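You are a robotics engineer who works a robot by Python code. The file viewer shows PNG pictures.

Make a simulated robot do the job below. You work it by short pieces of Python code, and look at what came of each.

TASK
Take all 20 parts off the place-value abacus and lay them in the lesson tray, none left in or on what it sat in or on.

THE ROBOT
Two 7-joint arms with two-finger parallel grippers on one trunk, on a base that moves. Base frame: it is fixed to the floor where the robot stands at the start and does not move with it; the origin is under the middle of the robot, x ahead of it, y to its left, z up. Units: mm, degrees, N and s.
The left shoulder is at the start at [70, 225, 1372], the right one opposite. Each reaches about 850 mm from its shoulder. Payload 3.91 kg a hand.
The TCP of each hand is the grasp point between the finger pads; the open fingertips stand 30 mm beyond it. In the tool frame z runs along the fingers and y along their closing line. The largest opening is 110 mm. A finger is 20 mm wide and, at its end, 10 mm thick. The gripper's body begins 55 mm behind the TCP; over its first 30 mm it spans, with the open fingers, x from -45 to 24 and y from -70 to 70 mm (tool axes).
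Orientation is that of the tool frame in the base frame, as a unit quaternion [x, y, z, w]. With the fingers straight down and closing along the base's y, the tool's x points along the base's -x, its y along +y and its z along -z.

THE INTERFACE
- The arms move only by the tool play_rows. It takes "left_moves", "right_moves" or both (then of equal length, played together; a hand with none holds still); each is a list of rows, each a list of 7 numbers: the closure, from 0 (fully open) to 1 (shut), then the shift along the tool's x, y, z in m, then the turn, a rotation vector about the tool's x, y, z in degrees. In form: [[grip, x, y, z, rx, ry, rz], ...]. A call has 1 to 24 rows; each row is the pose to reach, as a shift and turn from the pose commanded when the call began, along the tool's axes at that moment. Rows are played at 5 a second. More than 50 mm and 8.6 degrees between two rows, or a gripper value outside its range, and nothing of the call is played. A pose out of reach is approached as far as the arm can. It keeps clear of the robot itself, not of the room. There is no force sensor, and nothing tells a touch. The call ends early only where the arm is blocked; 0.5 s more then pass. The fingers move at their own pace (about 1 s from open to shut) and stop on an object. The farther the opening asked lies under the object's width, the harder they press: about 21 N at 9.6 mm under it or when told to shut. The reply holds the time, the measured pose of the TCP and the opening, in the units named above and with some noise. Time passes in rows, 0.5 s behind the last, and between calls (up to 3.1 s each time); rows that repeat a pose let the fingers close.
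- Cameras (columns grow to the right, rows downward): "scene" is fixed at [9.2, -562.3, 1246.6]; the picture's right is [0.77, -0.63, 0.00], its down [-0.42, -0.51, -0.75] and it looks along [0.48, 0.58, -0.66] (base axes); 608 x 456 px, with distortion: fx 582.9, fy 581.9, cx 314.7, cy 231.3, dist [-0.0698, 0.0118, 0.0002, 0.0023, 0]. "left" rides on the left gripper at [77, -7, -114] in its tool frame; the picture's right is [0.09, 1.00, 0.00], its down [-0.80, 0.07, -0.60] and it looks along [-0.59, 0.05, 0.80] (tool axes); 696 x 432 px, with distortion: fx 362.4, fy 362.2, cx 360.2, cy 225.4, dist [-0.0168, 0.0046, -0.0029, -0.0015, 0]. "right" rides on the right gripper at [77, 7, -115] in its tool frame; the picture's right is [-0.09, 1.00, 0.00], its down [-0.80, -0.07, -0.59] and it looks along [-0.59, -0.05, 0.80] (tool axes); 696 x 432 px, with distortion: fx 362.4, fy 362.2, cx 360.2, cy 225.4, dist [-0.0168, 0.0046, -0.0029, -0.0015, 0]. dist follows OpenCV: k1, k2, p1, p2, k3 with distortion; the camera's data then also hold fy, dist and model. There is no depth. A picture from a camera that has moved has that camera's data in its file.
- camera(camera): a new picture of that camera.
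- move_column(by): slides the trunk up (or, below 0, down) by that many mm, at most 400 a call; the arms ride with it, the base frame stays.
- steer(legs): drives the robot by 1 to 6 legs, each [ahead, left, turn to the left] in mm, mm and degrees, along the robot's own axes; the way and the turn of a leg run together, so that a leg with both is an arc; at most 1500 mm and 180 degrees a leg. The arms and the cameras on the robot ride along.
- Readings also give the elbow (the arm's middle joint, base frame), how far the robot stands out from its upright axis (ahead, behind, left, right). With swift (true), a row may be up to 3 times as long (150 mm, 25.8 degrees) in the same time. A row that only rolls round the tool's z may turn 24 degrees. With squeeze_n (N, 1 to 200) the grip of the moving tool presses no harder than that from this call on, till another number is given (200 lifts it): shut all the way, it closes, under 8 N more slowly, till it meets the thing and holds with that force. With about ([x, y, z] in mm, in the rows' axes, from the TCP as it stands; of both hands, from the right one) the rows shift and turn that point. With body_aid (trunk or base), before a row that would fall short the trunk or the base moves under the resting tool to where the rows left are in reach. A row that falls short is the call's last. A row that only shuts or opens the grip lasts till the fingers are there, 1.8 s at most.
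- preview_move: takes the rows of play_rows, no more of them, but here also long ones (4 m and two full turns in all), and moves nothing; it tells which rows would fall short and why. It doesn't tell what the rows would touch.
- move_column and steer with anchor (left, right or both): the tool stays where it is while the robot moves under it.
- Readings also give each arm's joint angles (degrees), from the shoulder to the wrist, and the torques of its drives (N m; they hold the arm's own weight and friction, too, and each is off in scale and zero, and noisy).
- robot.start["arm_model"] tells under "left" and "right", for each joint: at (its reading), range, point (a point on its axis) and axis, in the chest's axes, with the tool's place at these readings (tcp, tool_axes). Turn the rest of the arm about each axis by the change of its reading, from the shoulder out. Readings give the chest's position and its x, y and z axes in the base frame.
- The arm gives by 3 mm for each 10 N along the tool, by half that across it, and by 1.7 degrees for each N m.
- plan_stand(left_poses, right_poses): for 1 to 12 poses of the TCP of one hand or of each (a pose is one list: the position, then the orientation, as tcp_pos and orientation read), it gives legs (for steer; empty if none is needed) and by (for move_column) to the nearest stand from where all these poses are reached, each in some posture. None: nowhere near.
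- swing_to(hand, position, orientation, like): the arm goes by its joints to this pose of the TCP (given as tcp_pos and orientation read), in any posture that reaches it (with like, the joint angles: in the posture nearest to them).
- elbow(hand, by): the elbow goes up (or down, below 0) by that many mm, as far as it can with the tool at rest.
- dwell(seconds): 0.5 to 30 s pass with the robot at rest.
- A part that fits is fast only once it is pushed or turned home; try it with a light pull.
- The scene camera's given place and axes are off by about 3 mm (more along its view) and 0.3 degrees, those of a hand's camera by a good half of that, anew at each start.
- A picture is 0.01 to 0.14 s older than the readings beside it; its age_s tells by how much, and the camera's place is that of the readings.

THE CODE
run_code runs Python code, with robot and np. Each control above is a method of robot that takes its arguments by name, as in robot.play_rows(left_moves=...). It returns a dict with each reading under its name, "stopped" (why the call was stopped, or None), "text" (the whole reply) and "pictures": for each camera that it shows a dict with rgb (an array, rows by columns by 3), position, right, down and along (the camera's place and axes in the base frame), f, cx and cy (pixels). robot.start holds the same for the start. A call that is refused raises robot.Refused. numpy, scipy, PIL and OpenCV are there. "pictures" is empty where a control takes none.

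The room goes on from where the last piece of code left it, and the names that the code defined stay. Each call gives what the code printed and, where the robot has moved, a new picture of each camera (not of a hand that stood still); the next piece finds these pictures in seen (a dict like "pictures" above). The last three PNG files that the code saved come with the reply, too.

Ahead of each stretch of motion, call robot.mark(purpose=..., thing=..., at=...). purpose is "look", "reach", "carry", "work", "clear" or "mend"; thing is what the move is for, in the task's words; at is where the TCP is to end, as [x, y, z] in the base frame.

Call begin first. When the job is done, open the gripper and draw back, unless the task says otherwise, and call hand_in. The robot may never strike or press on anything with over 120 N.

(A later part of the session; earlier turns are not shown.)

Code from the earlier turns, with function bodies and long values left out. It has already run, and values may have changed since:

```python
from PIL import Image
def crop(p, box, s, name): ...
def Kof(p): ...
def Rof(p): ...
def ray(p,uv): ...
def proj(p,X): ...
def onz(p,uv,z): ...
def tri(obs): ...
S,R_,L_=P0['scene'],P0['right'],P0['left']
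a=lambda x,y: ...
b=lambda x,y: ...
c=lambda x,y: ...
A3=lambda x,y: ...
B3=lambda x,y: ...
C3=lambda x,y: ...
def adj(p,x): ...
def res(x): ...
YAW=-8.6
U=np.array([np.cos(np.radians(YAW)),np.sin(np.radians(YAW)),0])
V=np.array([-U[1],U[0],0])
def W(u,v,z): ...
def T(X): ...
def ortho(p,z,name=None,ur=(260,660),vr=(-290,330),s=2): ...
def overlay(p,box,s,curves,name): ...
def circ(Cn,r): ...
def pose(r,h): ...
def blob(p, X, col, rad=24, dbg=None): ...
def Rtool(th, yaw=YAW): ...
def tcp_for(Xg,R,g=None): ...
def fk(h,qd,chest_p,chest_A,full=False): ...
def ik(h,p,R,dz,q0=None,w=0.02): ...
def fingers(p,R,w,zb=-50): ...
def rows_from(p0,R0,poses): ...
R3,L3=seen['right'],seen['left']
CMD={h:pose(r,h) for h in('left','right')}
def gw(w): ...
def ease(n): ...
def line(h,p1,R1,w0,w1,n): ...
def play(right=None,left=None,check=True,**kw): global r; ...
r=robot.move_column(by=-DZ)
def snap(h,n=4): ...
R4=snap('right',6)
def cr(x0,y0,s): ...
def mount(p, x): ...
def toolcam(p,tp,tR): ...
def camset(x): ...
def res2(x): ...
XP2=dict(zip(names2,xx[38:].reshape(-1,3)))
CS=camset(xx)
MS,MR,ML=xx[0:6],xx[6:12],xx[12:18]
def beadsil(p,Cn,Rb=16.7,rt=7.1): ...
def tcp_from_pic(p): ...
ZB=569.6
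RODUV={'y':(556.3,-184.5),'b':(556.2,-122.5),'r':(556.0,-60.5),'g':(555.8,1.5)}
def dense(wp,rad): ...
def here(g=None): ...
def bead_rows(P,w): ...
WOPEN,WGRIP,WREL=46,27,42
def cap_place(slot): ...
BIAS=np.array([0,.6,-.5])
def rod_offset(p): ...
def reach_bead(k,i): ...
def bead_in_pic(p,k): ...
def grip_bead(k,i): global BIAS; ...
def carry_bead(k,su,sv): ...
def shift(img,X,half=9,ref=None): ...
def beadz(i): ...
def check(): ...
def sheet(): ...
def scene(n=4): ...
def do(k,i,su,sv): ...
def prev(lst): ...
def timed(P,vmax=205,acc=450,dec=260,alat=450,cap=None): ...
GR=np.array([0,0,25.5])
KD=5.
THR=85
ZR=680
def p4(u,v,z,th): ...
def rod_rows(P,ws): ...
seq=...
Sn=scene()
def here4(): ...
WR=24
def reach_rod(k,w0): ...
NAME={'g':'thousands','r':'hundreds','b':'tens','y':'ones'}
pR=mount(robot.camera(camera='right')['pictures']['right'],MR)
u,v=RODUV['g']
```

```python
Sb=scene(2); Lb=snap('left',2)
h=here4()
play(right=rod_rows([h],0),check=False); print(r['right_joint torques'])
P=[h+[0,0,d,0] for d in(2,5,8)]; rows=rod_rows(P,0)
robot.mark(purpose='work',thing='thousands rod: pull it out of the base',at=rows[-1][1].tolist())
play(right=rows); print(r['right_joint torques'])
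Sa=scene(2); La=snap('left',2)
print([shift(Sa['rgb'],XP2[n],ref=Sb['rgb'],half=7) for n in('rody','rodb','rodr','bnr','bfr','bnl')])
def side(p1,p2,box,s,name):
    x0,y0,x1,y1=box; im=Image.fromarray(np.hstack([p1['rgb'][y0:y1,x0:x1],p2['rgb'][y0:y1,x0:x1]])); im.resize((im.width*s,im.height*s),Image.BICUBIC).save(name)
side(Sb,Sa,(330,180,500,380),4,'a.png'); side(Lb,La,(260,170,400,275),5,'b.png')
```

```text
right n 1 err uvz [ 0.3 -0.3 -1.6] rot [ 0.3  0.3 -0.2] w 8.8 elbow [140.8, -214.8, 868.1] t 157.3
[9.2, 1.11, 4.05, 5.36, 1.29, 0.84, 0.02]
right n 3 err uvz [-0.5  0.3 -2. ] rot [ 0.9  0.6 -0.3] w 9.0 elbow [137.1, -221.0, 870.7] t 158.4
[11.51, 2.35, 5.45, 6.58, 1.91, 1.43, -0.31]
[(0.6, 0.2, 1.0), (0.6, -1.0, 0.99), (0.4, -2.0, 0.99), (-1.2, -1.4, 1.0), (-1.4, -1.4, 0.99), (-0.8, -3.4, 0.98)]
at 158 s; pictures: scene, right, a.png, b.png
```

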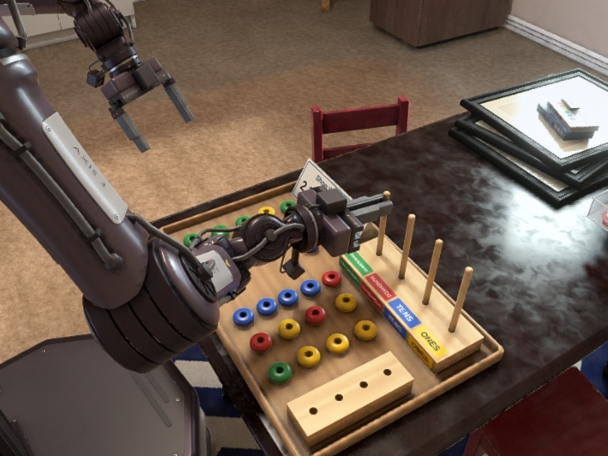

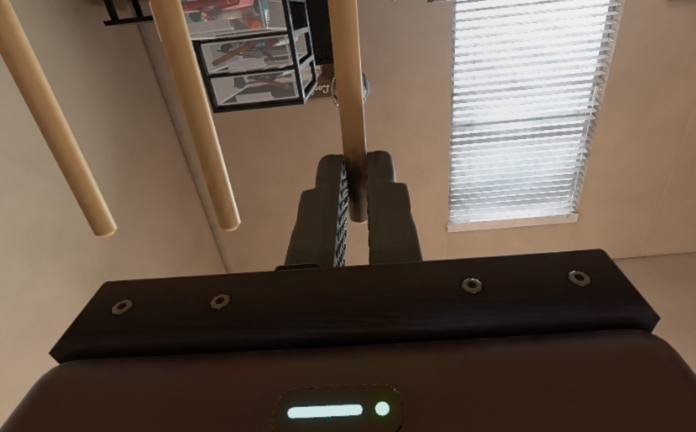

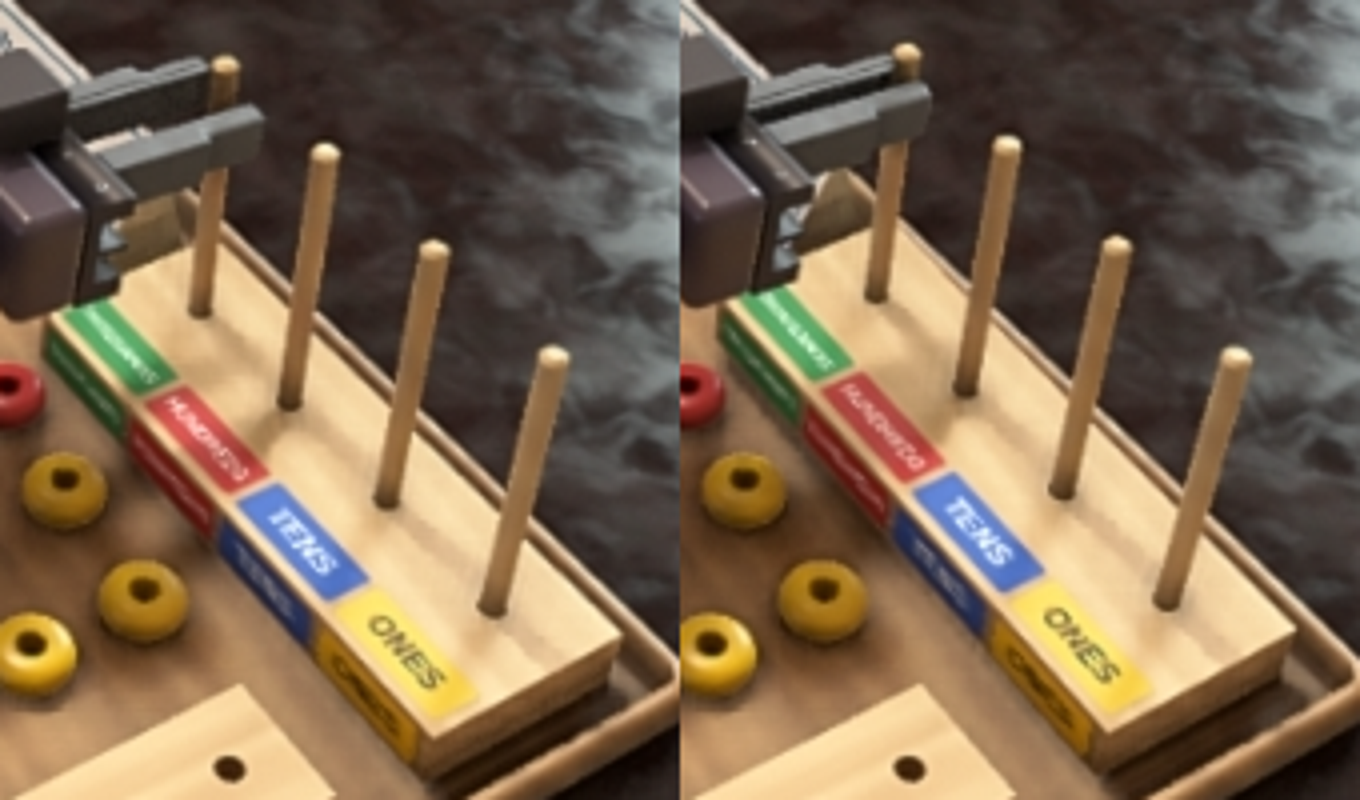

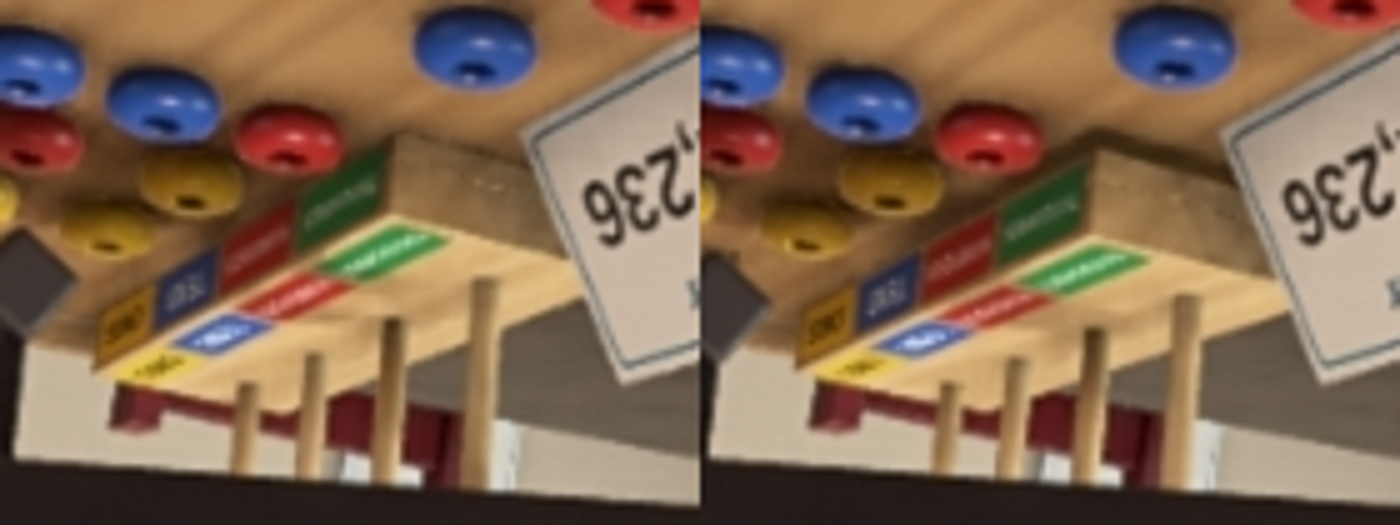

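```python
rows=rod_rows([h+[0,0,d,0] for d in(5,2,.3)],0)
robot.mark(purpose='mend',thing='abacus base: set it back down',at=rows[-1][1].tolist())
play(right=rows); print(r['right_joint torques'])
Sa=scene(2); print([shift(Sa['rgb'],XP2[n],ref=Sb['rgb'],half=7) for n in('rody','rodb','rodr','bnr','bfr','bnl')])
crop(R_,(100,0,330,280),4,'a.png'); crop(R3,(30,0,260,280),4,'b.png'); crop(R4,(0,0,300,240),3.5,'c.png')
```

```text
right n 3 err uvz [ 1.1  0.3 -0.6] rot [0.2 0.4 0.1] w 8.8 elbow [139.1, -217.2, 868.1] t 159.3
[9.42, 2.79, 5.17, 4.53, 1.89, 0.53, 0.06]
[(-0.6, -0.4, 0.99), (-0.4, -0.4, 0.99), (-0.4, -0.4, 0.99), (-0.6, -0.6, 1.0), (-0.6, -0.6, 1.0), (-0.4, -0.6, 0.99)]
at 159 s; pictures: scene, right, a.png, b.png, c.png
```

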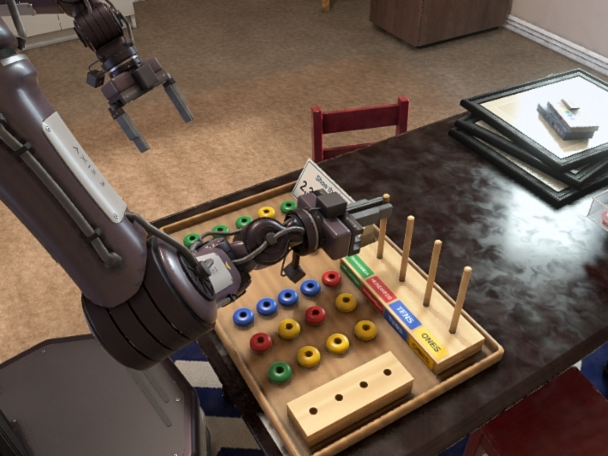

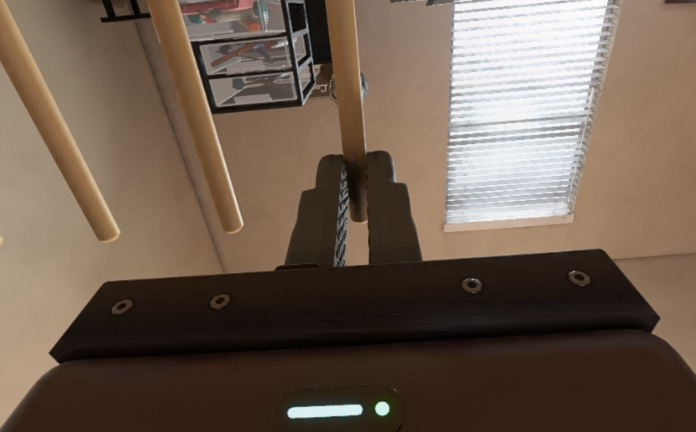

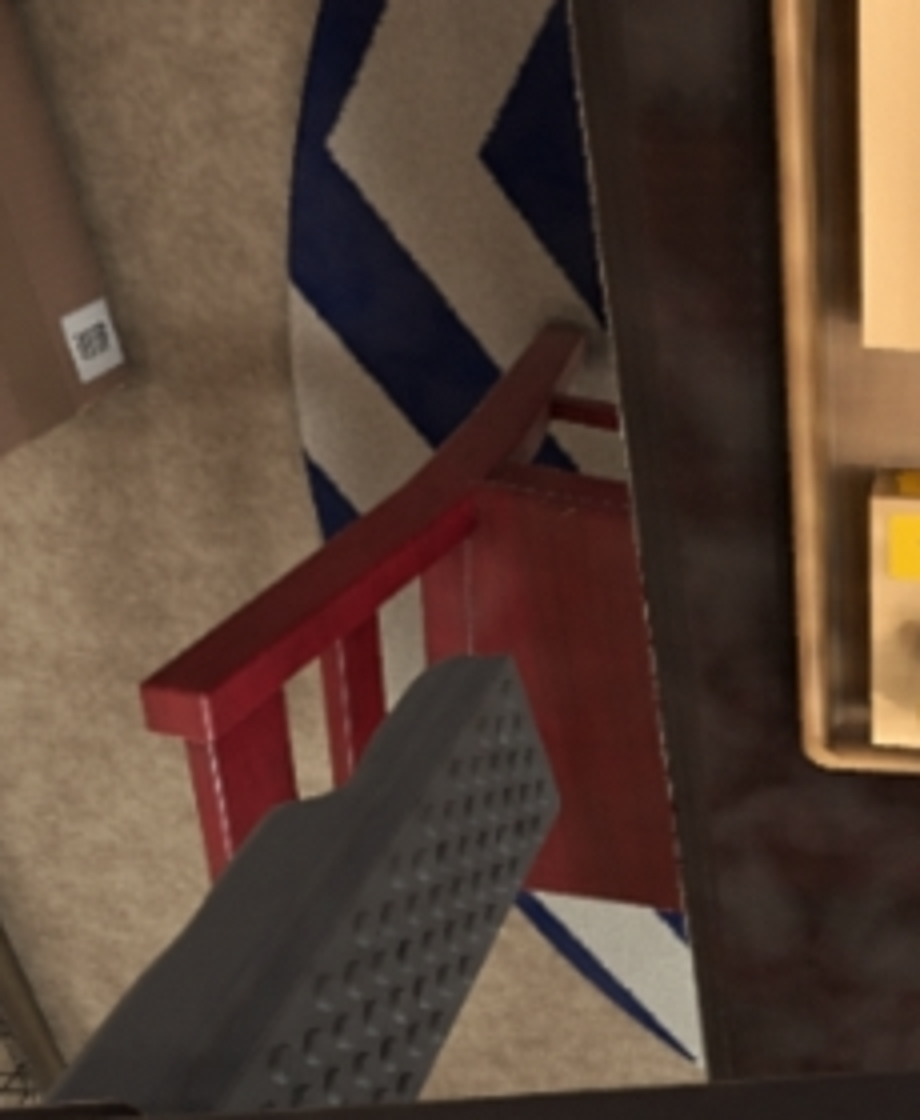

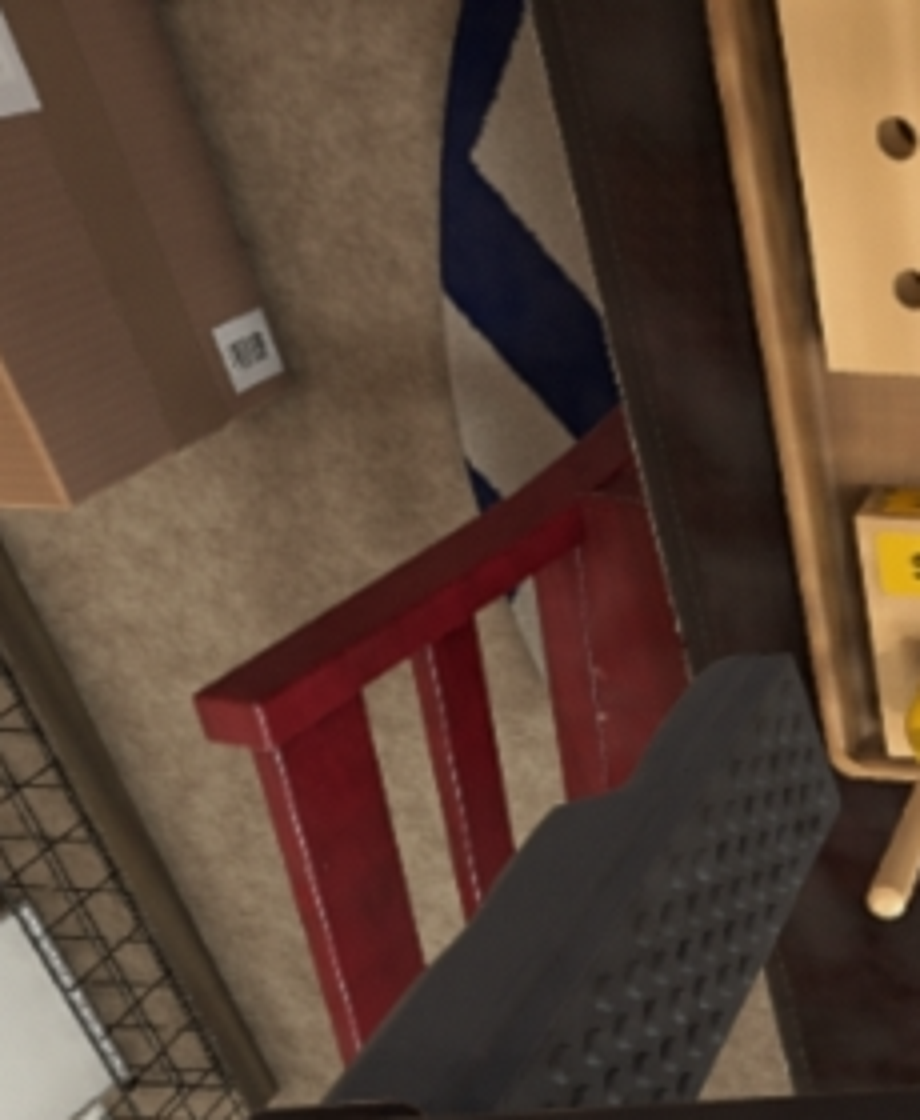

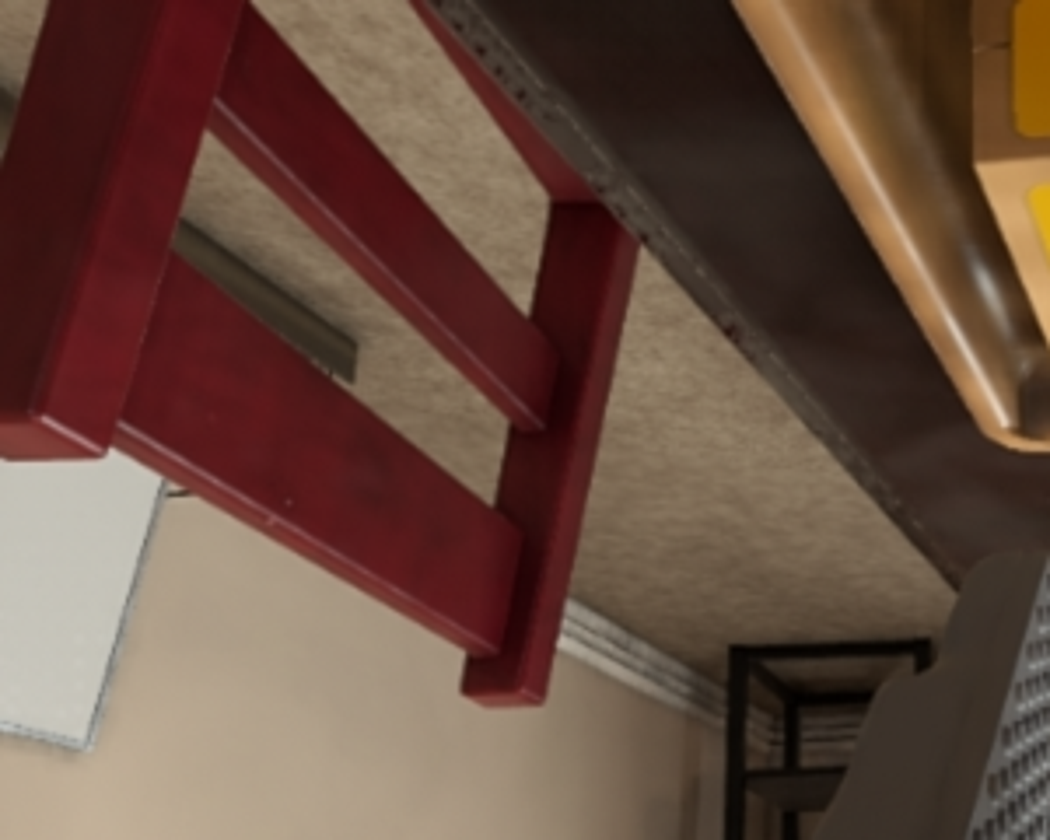

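```python
ca,cb,cc=cr(100,0,4),cr(30,0,4),cr(0,0,3.5)
for nm,o in{'near inner':[(CS['R'],ca(204,697)),(CS['R3'],cb(256,706)),(CS['R4'],cc(33,415))],'far inner':[(CS['R'],ca(212,740)),(CS['R3'],cb(268,748)),(CS['R4'],cc(106,456))],'near outer':[(CS['R'],ca(138,688)),(CS['R3'],cb(193,698))]}.items():
    X,e=tri(o); print(nm,X,T(X),e)
print('table right edge',T(onz(CS['R'],ca(620,420),532)),T(onz(CS['R'],ca(700,1060),532)))
print('leg foot',T(onz(CS['S'],(226,395),0)))
print('box',onz(CS['R3'],cb(295,380),0),onz(CS['R3'],cb(160,0),0))
```

```text
near inner [ 533.2 -564.8  523.2] [ 611.7 -478.7  523.2] [0.9 0.3 0.9]
far inner [ 551.6 -569.   524. ] [ 630.5 -480.1  524. ] [0.5 0.5 0.2]
near outer [ 526.8 -585.7  525.8] [ 608.4 -500.3  525.8] [0.1 0.1]
table right edge [ 493.  -305.7  532. ] [ 779.5 -301.1  532. ]
leg foot [326.3 256.1   0. ]
box [ 538.1 -867.5    0. ] [ 314.8 -834.5    0. ]
at 159 s; pictures: none, as the robot has not moved
```

```python
from scipy.spatial import cKDTree
def boxpts(x,y,z,st=5):
    g=[np.linspace(a_,b_,max(2,int((b_-a_)/st)+1)) for a_,b_ in(x,y,z)]; P=np.stack(np.meshgrid(*g,indexing='ij'),-1).reshape(-1,3)
    return P[np.any([np.isclose(P[:,i],e) for i,ab in enumerate((x,y,z)) for e in ab],0)]
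def handpts(w):
    P=[boxpts((-10,10),(-w/2-10,w/2+10),(5,30)),boxpts((-10,10),(-w/2-16,w/2+16),(-55,5)),boxpts((-45,24),(-72,72),(-85,-55)),boxpts((-45,32),(-75,75),(-105,-85)),boxpts((55,105),(-25,25),(-145,-98))]
    t=np.linspace(0,2*np.pi,50); P+=[np.c_[52*np.cos(t),52*np.sin(t),0*t+z] for z in range(-240,-100,7)]
    return np.vstack(P)
GP=np.array([10,0,30.])
def press_pose(u,v,z,th=48,yaw=88): R=Rtool(th,YAW+yaw); return tcp_for(W(u,v,z),R,GP),R
def pull_pose(u,v,z,th=85,yaw=-42): R=Rtool(th,YAW+yaw); return tcp_for(W(u,v,z),R,GR),R
def wp_(ps,w): return ps[0]+ps[1].apply(handpts(w))
def rodpts(k): return np.array([W(*RODUV[k],z) for z in range(570,704,3)])
PV={'y':(545,-209),'b':(552,-163),'r':(552,-101),'g':(552,-39)}
for i,k in enumerate('ybrg'):
    A=wp_(press_pose(*PV[k],ZB),0); B=wp_(pull_pose(*RODUV[k],ZR),24); tA,tB=cKDTree(A),cKDTree(B)
    rest='ybrg'[i+1:]
    print(k,'hands',tA.query(B)[0].min().round(),'presser-rod',(tA.query(rodpts(k))[0].min()-5).round(),'puller-others',[(tB.query(rodpts(j))[0].min()-5).round() for j in rest],'lowest',B[:,2].min().round(),np.sort(A[:,2])[-1].round(),A[np.linalg.norm(A-W(*PV[k],ZB),axis=1)>70][:,2].min().round())
SV={'y':56,'b':80.5,'r':105,'g':129.5}
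for dy,dz in((213,0),(213,70),(180,70),(213,120)):
    off=np.array([0,dy,dz]); Rr=[];Ll=[]
    for k in 'ybrg':
        pp=press_pose(*PV[k],ZB)
        for ps in(pull_pose(*RODUV[k],ZR),pull_pose(*RODUV[k],ZR+40),pull_pose(430,SV[k],600,-5,0),pull_pose(430,SV[k],546,-5,0)):
            Rr.append((1,pp[0]+off,pp[1])); Ll.append((.9,ps[0]+off,ps[1]))
    print(dy,dz,robot.preview_move(right_moves=rows_from(*CMD['right'],Rr[:12]),left_moves=rows_from(*CMD['left'],Ll[:12]))['text'])
    print('   ',robot.preview_move(right_moves=rows_from(*CMD['right'],Rr[8:]),left_moves=rows_from(*CMD['left'],Ll[8:]))['text'])
```

```text
y hands 32.0 presser-rod 7.0 puller-others [np.float64(13.0), np.float64(15.0), np.float64(58.0)] lowest 586.0 796.0 585.0
b hands 48.0 presser-rod 22.0 puller-others [np.float64(13.0), np.float64(15.0)] lowest 586.0 796.0 585.0
r hands 48.0 presser-rod 22.0 puller-others [np.float64(13.0)] lowest 586.0 796.0 585.0
g hands 48.0 presser-rod 22.0 puller-others [] lowest 586.0 796.0 585.0
213 0 every row is in reach
    every row is in reach
213 70 every row is in reach
    every row is in reach
180 70 every row is in reach
    every row is in reach
213 120 every row is in reach
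    every row is in reach
at 159 s; pictures: scene
```

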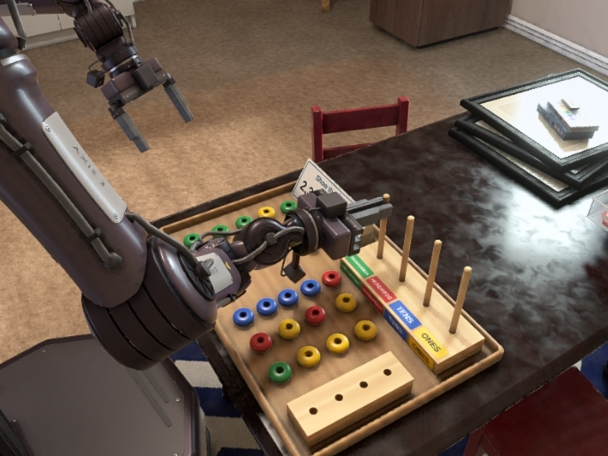

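```python
h=here4(); P=timed(dense([h,h+[-30,0,0,0],h+[-72,0,18,0]],[18]))
rows=rod_rows([h],WR)+rod_rows(P,WR)
robot.mark(purpose='clear',thing='thousands rod',at=rows[-1][1].tolist())
play(right=rows[:1],check=False); play(right=rows[1:])
robot.mark(purpose='reach',thing='abacus base and ones rod',at=(CMD['right'][0]+[0,-213,0]).tolist())
r=robot.steer(legs=[[0,-213,0]]); print(r['stopped'],r['text'])
for hh in('left','right'): CMD[hh]=pose(r,hh)
check()
```

```text
right n 1 err uvz [ 0.1 -0.7 -0.3] rot [-0.1  0.1 -0.2] w 23.8 elbow [137.4, -216.1, 865.7] t 160.3
right n 5 err uvz [ 0.5 -0.8 -1.1] rot [ 0.2  0.  -0.1] w 23.8 elbow [90.1, -233.6, 869.7] t 161.7
None time_s: 163.7
left_tcp_pos: [380.9, 119.5, 710.1]
left_orientation: [0.546, 0.782, -0.174, 0.247]
left_gripper_width: 109.9
left_joint angles: [2.6, 48.3, -20.2, 106.8, -65.1, -16.0, 33.1]
left_joint torques: [8.37, 6.85, 5.5, 6.34, 0.54, 0.46, -0.05]
left_elbow: [98.2, 387.1, 919.0]
right_tcp_pos: [453.1, -276.0, 699.7]
right_orientation: [0.056, 0.736, -0.048, 0.673]
right_gripper_width: 23.8
right_joint angles: [2.7, 36.4, -66.8, 89.2, 68.2, -12.3, 37.4]
right_joint torques: [5.72, 2.26, 3.5, 6.09, 1.09, 0.99, 0.04]
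right_elbow: [90.7, -444.6, 870.9]
trunk travel left (down, up): [-617.0, 323.0]
robot x, y, heading: [2.1, -56.5, 0.2]
stands out: [486.0, 272.0, 525.0, 467.0]
chest position: [-30.8, -55.7, 1124.5]
chest axes: [[0.9996, 0.0038, 0.0273], [-0.0038, 1.0, 0.0001], [-0.0273, -0.0002, 0.9996]]
rod shift {'y': array([-1.5, -0.8]), 'b': array([-1.3, -1.1]), 'r': array([-0.8, -1. ]), 'g': array([-0.3, -0.9])} base [(-0.4, 1.0, 0.98), (0.4, 0.6, 0.95)]
at 164 s; pictures: scene, right, left
```

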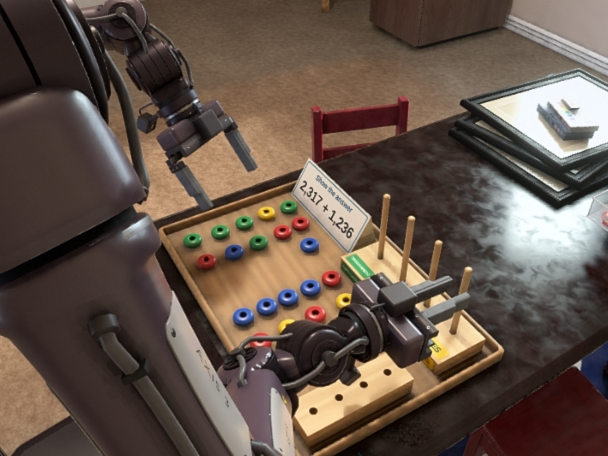

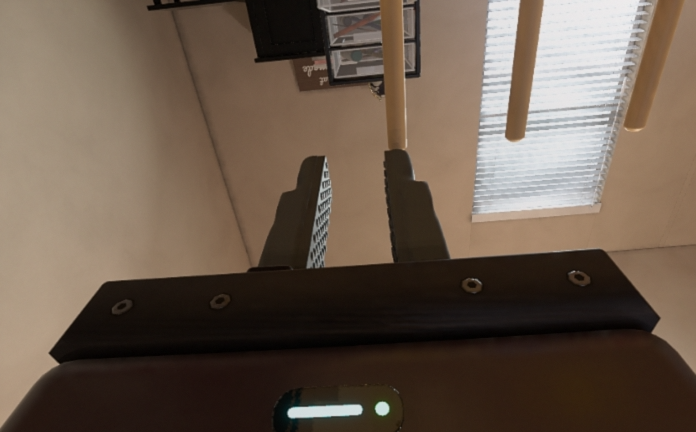

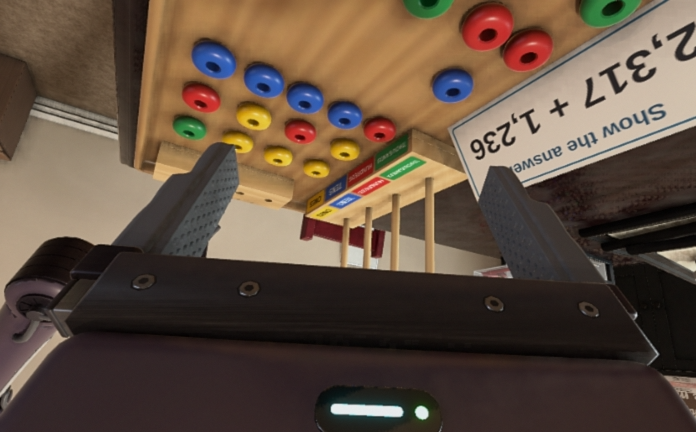

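```python
def p5(u,v,z,th,yaw): return np.array([u,v,z,th*KD,yaw*KD],float)
def pose5(x,g): R=Rtool(x[3]/KD,YAW+x[4]/KD); return tcp_for(W(*x[:3]),R,g),R
def here5(h,g):
    p,R=CMD[h]; y=R.apply([0,1,0]); yaw=np.degrees(np.arctan2(-y[0],y[1])); zt=R.apply([0,0,1])
    f=np.array([np.cos(np.radians(yaw)),np.sin(np.radians(yaw)),0]); return p5(*T(p+R.apply(g)),np.degrees(np.arctan2(zt@f,-zt[2])),yaw-YAW)
def rows5(P,ws,g):
    ws=np.broadcast_to(ws,len(P)); return [(gw(w),*pose5(x,g)) for x,w in zip(P,ws)]
def pad(P,n,front=0,start=None):
    P=list(P); P=[start]*front+P; return np.array(P+[P[-1]]*(n-len(P)))
STAND=set('ybrg')
def clearance(Rr,Ll,skip=''):
    m={'hands':1e9,'R-rods':1e9,'L-rods':1e9,'Llow':1e9}
    for a_,b_ in zip(Rr,Ll):
        A=wp_(a_[1:],110*(1-a_[0])); B=wp_(b_[1:],110*(1-b_[0])); tA,tB=cKDTree(A),cKDTree(B)
        m['hands']=min(m['hands'],tA.query(B)[0].min()); m['Llow']=min(m['Llow'],B[:,2].min())
        for k in STAND:
            m['R-rods']=min(m['R-rods'],tA.query(rodpts(k))[0].min()-5)
            if k not in skip: m['L-rods']=min(m['L-rods'],tB.query(rodpts(k))[0].min()-5)
    return {k:round(v) for k,v in m.items()}
THP,YP,YL=45,88,-43; ZPRESS=565.8
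hr=here5('right',GP); hl=here5('left',GR); print(hr/[1,1,1,KD,KD],hl/[1,1,1,KD,KD])
tr=p5(*PV['y'],ZPRESS,THP,YP)
PR=timed(dense([hr,tr+[-6,-22,62,25,-30],tr+[0,0,22,0,0],tr],[(60,35),(15,12)]),cap=lambda p:18+3.0*np.linalg.norm(p-tr))
tl=p5(*RODUV['y'],ZR,THR,YL); dl=np.array([np.cos(np.radians(YL)),np.sin(np.radians(YL)),0,0,0])
PL=timed(dense([hl,tl-55*dl,tl],[(60,30)]),cap=lambda p:40+2.8*np.linalg.norm(p-tl))
n=max(len(PR),len(PL)+2); print(len(PR),len(PL))
PRn=pad(PR,n); PLn=pad(PL,n,n-len(PL),hl)
Rr=rows5(PRn,np.interp(np.arange(n),[0,4],[20,0]),GP); Ll=rows5(PLn,np.interp(np.arange(n),[0,8],[100,WR]),GR)
print(clearance(Rr,Ll,'y')); print(robot.preview_move(right_moves=rows_from(*CMD['right'],Rr),left_moves=rows_from(*CMD['left'],Ll))['text'])
```

```text
[ 518.3 -205.   687.1   84.9    0.1] [365.8 162.2 689.3  35.2 -61.3]
17 16
{'hands': 28, 'R-rods': 6, 'L-rods': 12, 'Llow': 586}
every row is in reach
at 164 s; pictures: scene
```

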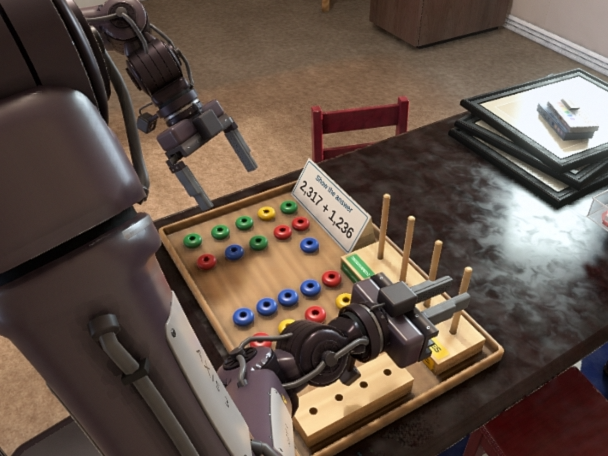

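```python
Sb=scene(2); tq0=r['right_joint torques']
robot.mark(purpose='reach',thing='ones rod, with the other hand holding the abacus base down',at=Ll[-1][1].tolist())
play(right=Rr,left=Ll)
def report(k):
    p,R=pose(r,'left'); print('  off rod',T(p+R.apply(GR))-np.r_[RODUV[k],ZR],'L joints',r['left_joint angles'],r['left_joint torques'])
    p,R=pose(r,'right'); print('  press tip',T(p+R.apply(GP)),'R joints',r['right_joint angles'],r['right_joint torques'])
report('y')
pL=mount(robot.camera(camera='left')['pictures']['left'],ML); u,v=RODUV['y']; sd=np.array([-np.sin(np.radians(YL)),np.cos(np.radians(YL))])
overlay(pL,(230,0,500,270),3.5,[np.array([W(u+s*5*sd[0],v+s*5*sd[1],570),W(u+s*5*sd[0],v+s*5*sd[1],703)]) for s in(-1,1)]+fingers(*pose(r,'left'),26,0),'a.png')
Sa=scene(2); crop(Sa,(380,200,608,420),4,'b.png')
```

```text
right n 18 err uvz [ 2.2 -1.7  3.5] rot [ 0.5 -0.3 -0.6] w 0.1 elbow [265.0, -456.6, 969.5] t 168.7
left n 18 err uvz [-0.9  0.5  0.4] rot [ 0.1  0.1 -0.1] w 23.9 elbow [167.3, 123.3, 840.3] t 168.7
  off rod [-0.9  0.4  0.3] L joints [16.3, -6.4, -43.6, 51.2, -9.6, 17.3, 4.2] [10.63, -7.5, 0.88, 9.45, -0.02, 1.13, -0.05]
  press tip [ 547.4 -210.5  569.5] R joints [51.9, 39.8, -93.1, 46.7, -34.4, 40.3, 24.1] [11.77, 3.29, 2.55, -1.03, 0.37, -1.14, 0.0]
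at 169 s; pictures: scene, right, left, a.png, b.png
```

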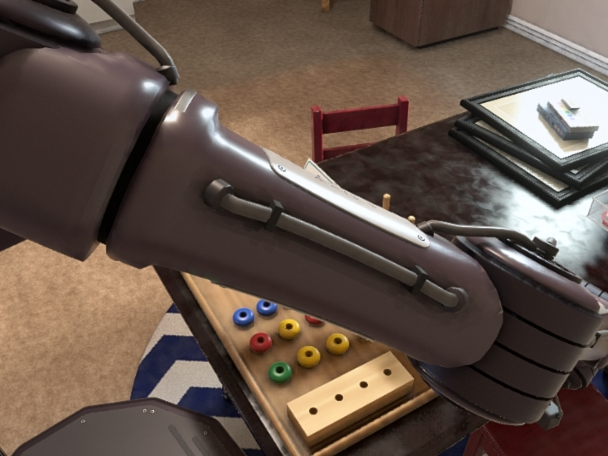

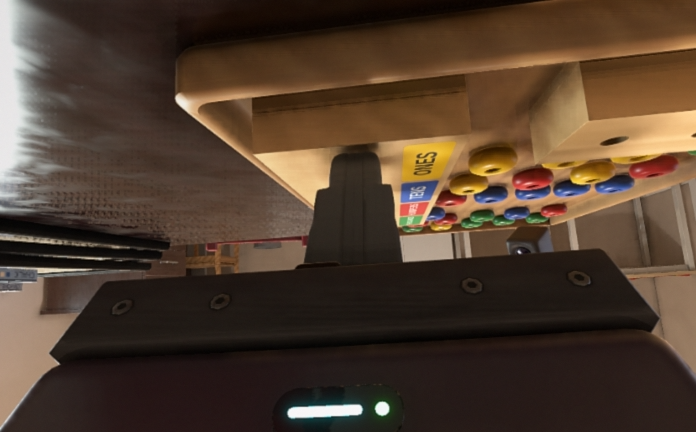

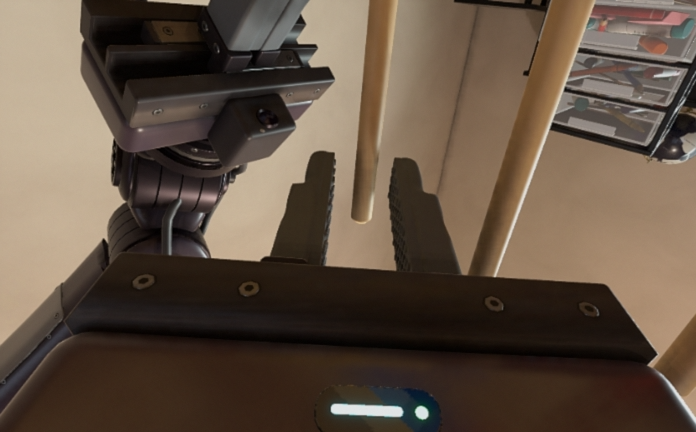

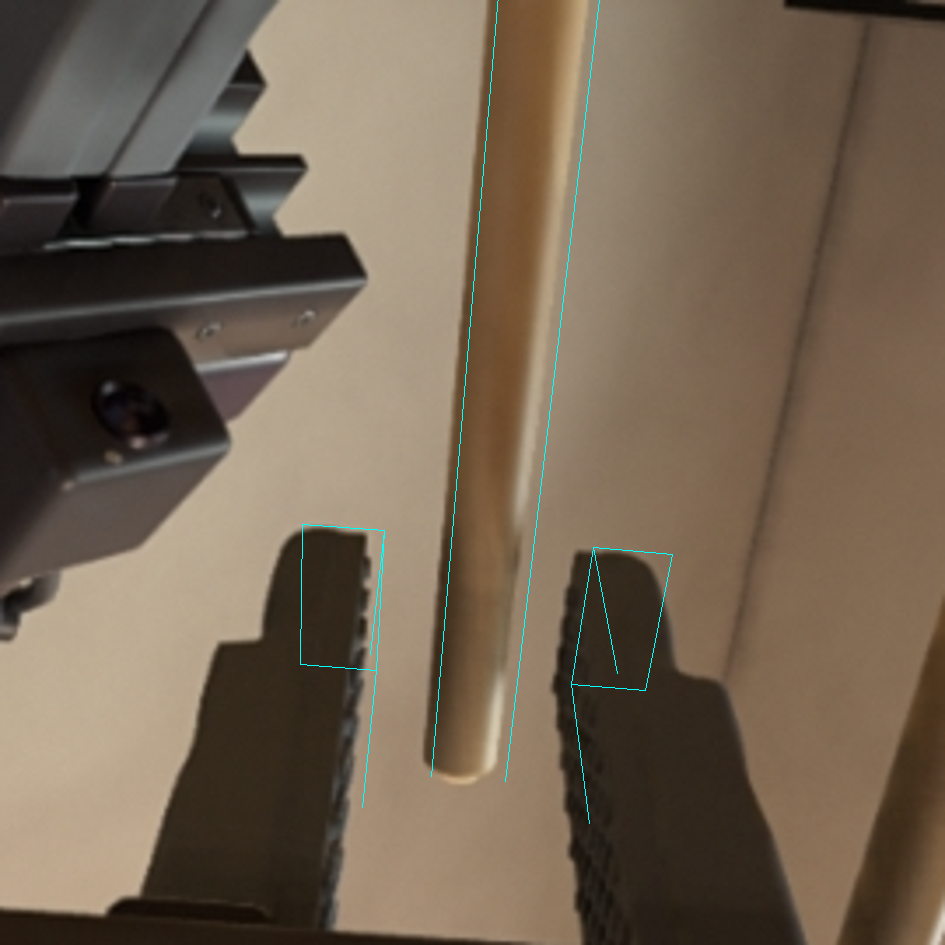

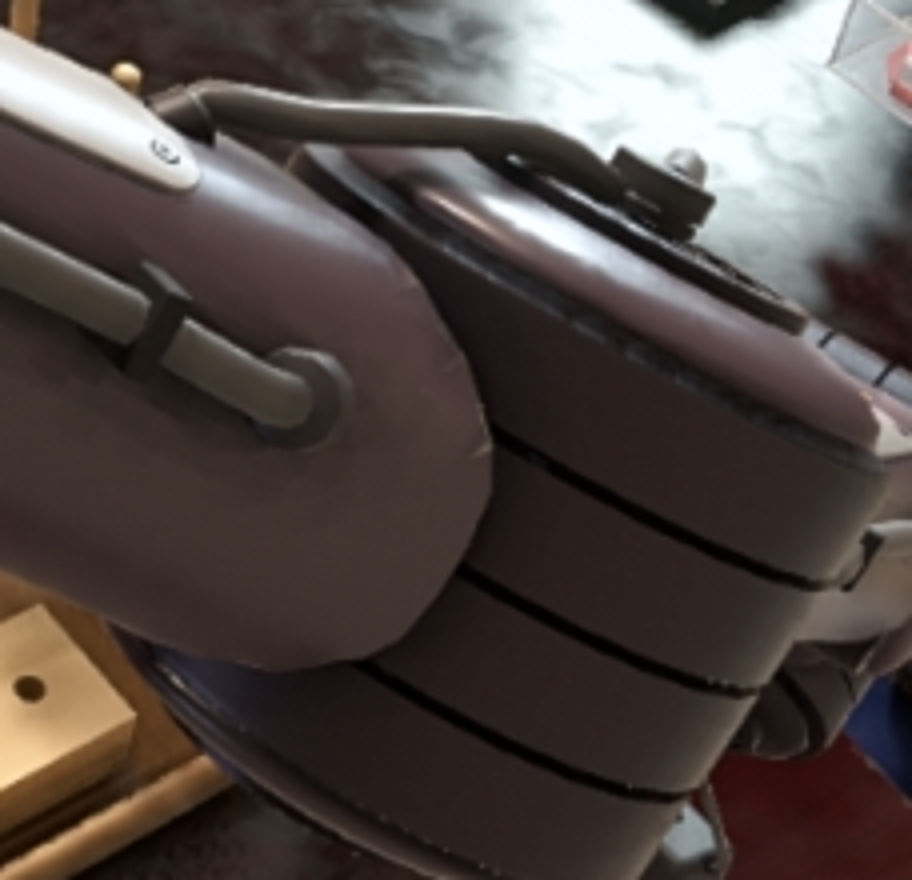

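```python
Rb=robot.camera(camera='right')['pictures']['right']
hl=here5('left',GR); hl[:2]+=.8*sd
play(left=rows5([hl],0,GR),check=False); report('y')
rows=rows5([hl+[0,0,d,0,0] for d in(2,5,8,11,13)],0,GR)
robot.mark(purpose='work',thing='ones rod: pull it out of the held base',at=rows[-1][1].tolist())
play(left=rows); report('y')
Ra=robot.camera(camera='right')['pictures']['right']; La=robot.camera(camera='left')['pictures']['left']
side(Rb,Ra,(220,40,520,260),2,'a.png'); side(pL,La,(260,0,620,280),2,'b.png')
```

```text
left n 1 err uvz [-0.1  0.4  0.3] rot [ 0.  0. -0.] w 8.7 elbow [167.3, 123.3, 840.3] t 169.4
  off rod [0.4 1.  0.3] L joints [16.3, -6.4, -43.5, 51.3, -9.5, 17.2, 4.2] [10.33, -8.38, 0.62, 9.24, 0.01, 0.99, -0.1]
  press tip [ 547.4 -210.4  569.5] R joints [51.9, 39.9, -93.1, 46.7, -34.4, 40.3, 24.1] [11.71, 3.14, 2.8, -1.04, 0.43, -1.15, 0.02]
left n 5 err uvz [-1.9 -0.9  0.4] rot [ 0.  0. -0.] w 8.7 elbow [161.1, 131.4, 837.4] t 170.7
  off rod [-1.4 -0.3 13.4] L joints [15.2, -5.4, -43.3, 55.6, -9.7, 14.4, 4.4] [10.41, -7.66, 0.63, 8.95, -0.03, 1.15, 0.01]
  press tip [ 549.3 -212.2  570.7] R joints [51.8, 39.9, -93.0, 46.8, -34.2, 40.1, 24.1] [9.88, 2.97, 1.87, -0.31, -0.22, -0.68, 0.05]
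at 171 s; pictures: scene, left, a.png, b.png
```

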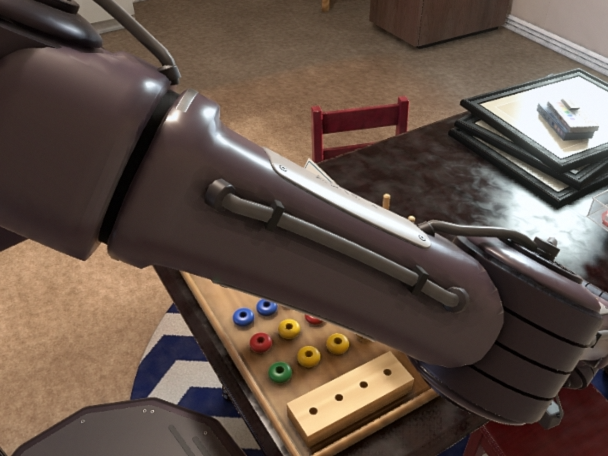

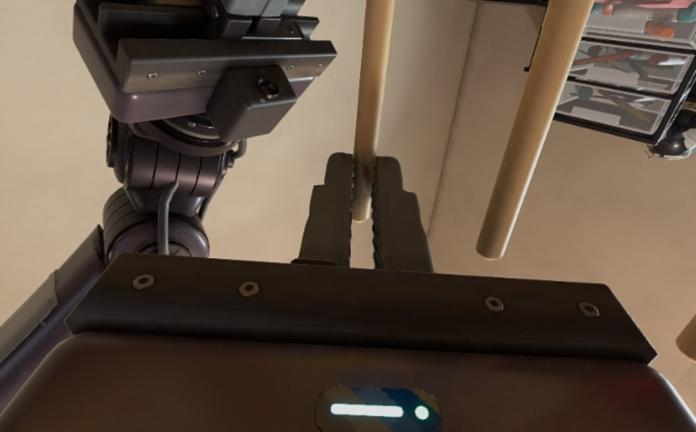

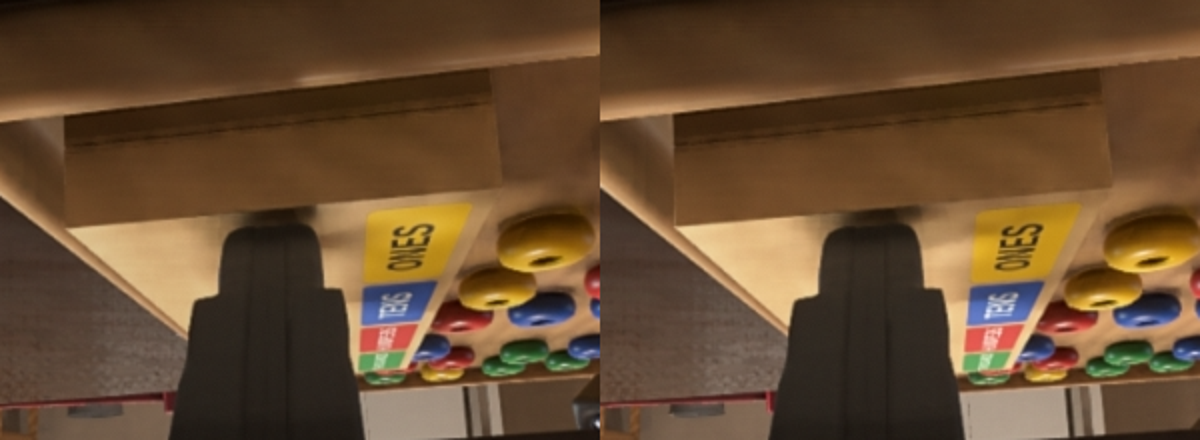

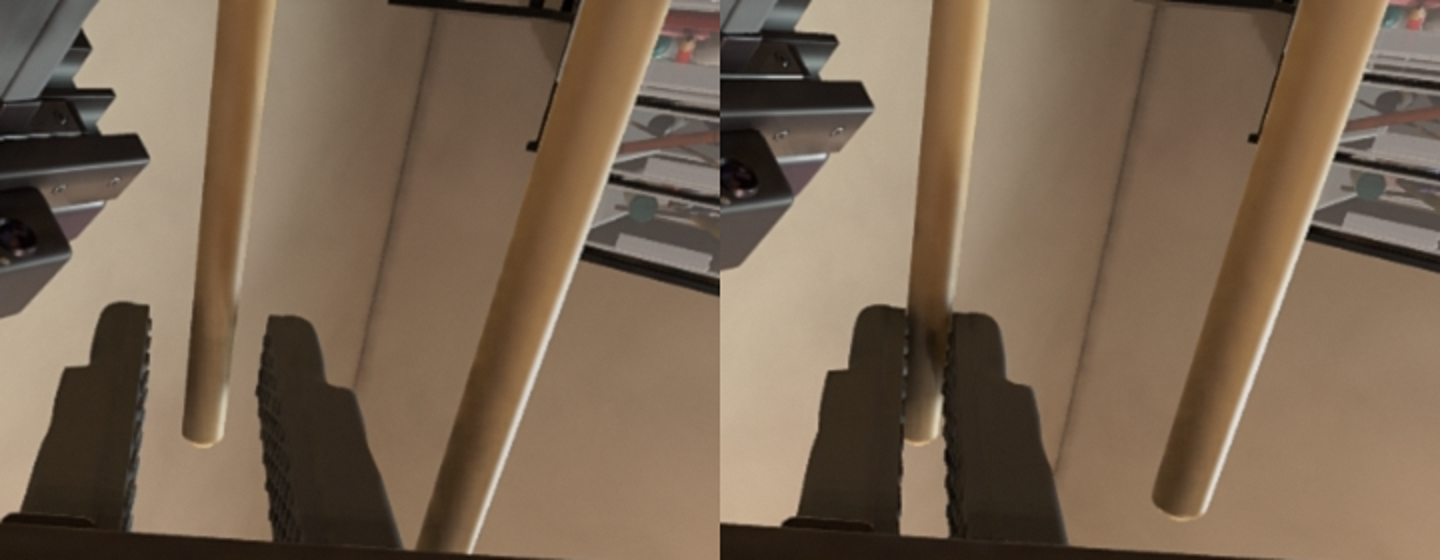

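```python
ZPR=545.3; UPR=430
def rod_in_hand(ps,L=140):
    Rg=Rtool(THR,0); d=Rg.inv().apply([0,0,-1.]); return ps[0]+ps[1].apply(GR+np.outer(np.arange(-23,L,3),d))
def carry_path(k,sv):
    hl=here5('left',GR); dl=np.array([np.cos(hl[4]/KD*np.pi/180),np.sin(hl[4]/KD*np.pi/180),0,0,0])
    up=hl.copy(); up[2]=ZR+50; back=up-62*dl+[0,0,4,-7*KD,0]; slot=p5(UPR,sv,ZPR,THR-90,0)
    P=timed(dense([hl,up,back,slot+[0,0,48,0,0],slot],[(12,20),(30,50),(60,26)]),cap=lambda p:25+3.0*np.linalg.norm(p-slot),alat=380)
    return P
def check_carry(k,rows):
    pr_=(1,*CMD['right']); A=cKDTree(wp_(CMD['right'],0)); out=[]
    for rw in rows:
        Q=rod_in_hand(rw[1:]); out.append([A.query(Q)[0].min(),min([cKDTree(rodpts(j)).query(Q)[0].min() for j in STAND] or [999]),*T(Q[-1])])
    out=np.array(out); print('rod to presser',out[:,0].min().round(),'to rods',out[:,1].min().round(),'low end',out[:,2:].round().tolist())
    print(clearance([pr_]*len(rows),rows))
STAND.discard('y'); P=carry_path('y',56); rows=rows5(P,0,GR); print(len(rows)); check_carry('y',rows)
print(robot.preview_move(left_moves=rows_from(*CMD['left'],rows[:24]))['text'])
```

```text
22
rod to presser 11.0 to rods 45.0 low end [[555.0, -184.0, 563.0], [555.0, -184.0, 581.0], [548.0, -177.0, 590.0], [527.0, -157.0, 593.0], [505.0, -135.0, 594.0], [482.0, -109.0, 589.0], [463.0, -86.0, 582.0], [443.0, -66.0, 577.0], [424.0, -47.0, 574.0], [405.0, -30.0, 572.0], [386.0, -14.0, 571.0], [368.0, -1.0, 572.0], [351.0, 11.0, 573.0], [336.0, 22.0, 576.0], [322.0, 31.0, 579.0], [310.0, 39.0, 583.0], [301.0, 47.0, 587.0], [294.0, 53.0, 586.0], [291.0, 56.0, 576.0], [291.0, 56.0, 560.0], [291.0, 56.0, 550.0], [291.0, 56.0, 545.0]]
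{'hands': 45, 'R-rods': 68, 'L-rods': 13, 'Llow': 540}
every row is in reach
at 171 s; pictures: scene
```

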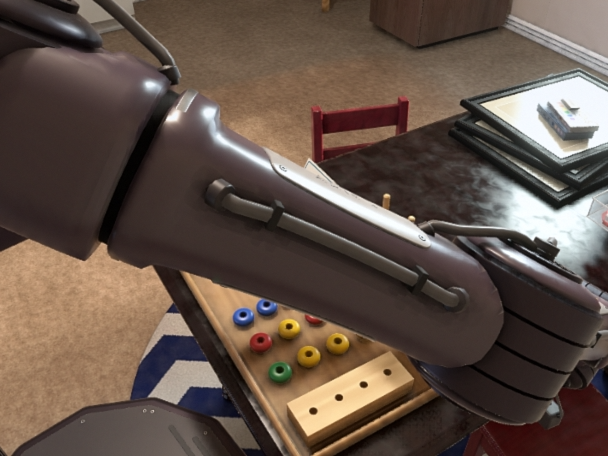

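```python
robot.mark(purpose='carry',thing='ones rod into the lesson tray',at=rows[-1][1].tolist())
play(left=rows)
p,R=pose(r,'left'); print(T(p+R.apply(GR)),r['left_joint angles'])
pL=mount(robot.camera(camera='left')['pictures']['left'],ML)
overlay(pL,(160,0,560,280),3,[rod_in_hand((p,R))+s*5*V for s in(-1,1)],'a.png')
Ra=robot.camera(camera='right')['pictures']['right']; crop(Ra,(380,130,680,270),4,'b.png')
```

```text
left n 22 err uvz [-2.5 -1.8  1.3] rot [-0.   0.1 -0.4] w 8.7 elbow [147.1, 122.1, 838.1] t 175.4
[427.5  54.2 546.6] [11.9, -8.2, -22.4, 64.5, 9.8, -84.8, 4.9]
at 175 s; pictures: scene, left, a.png, b.png
```

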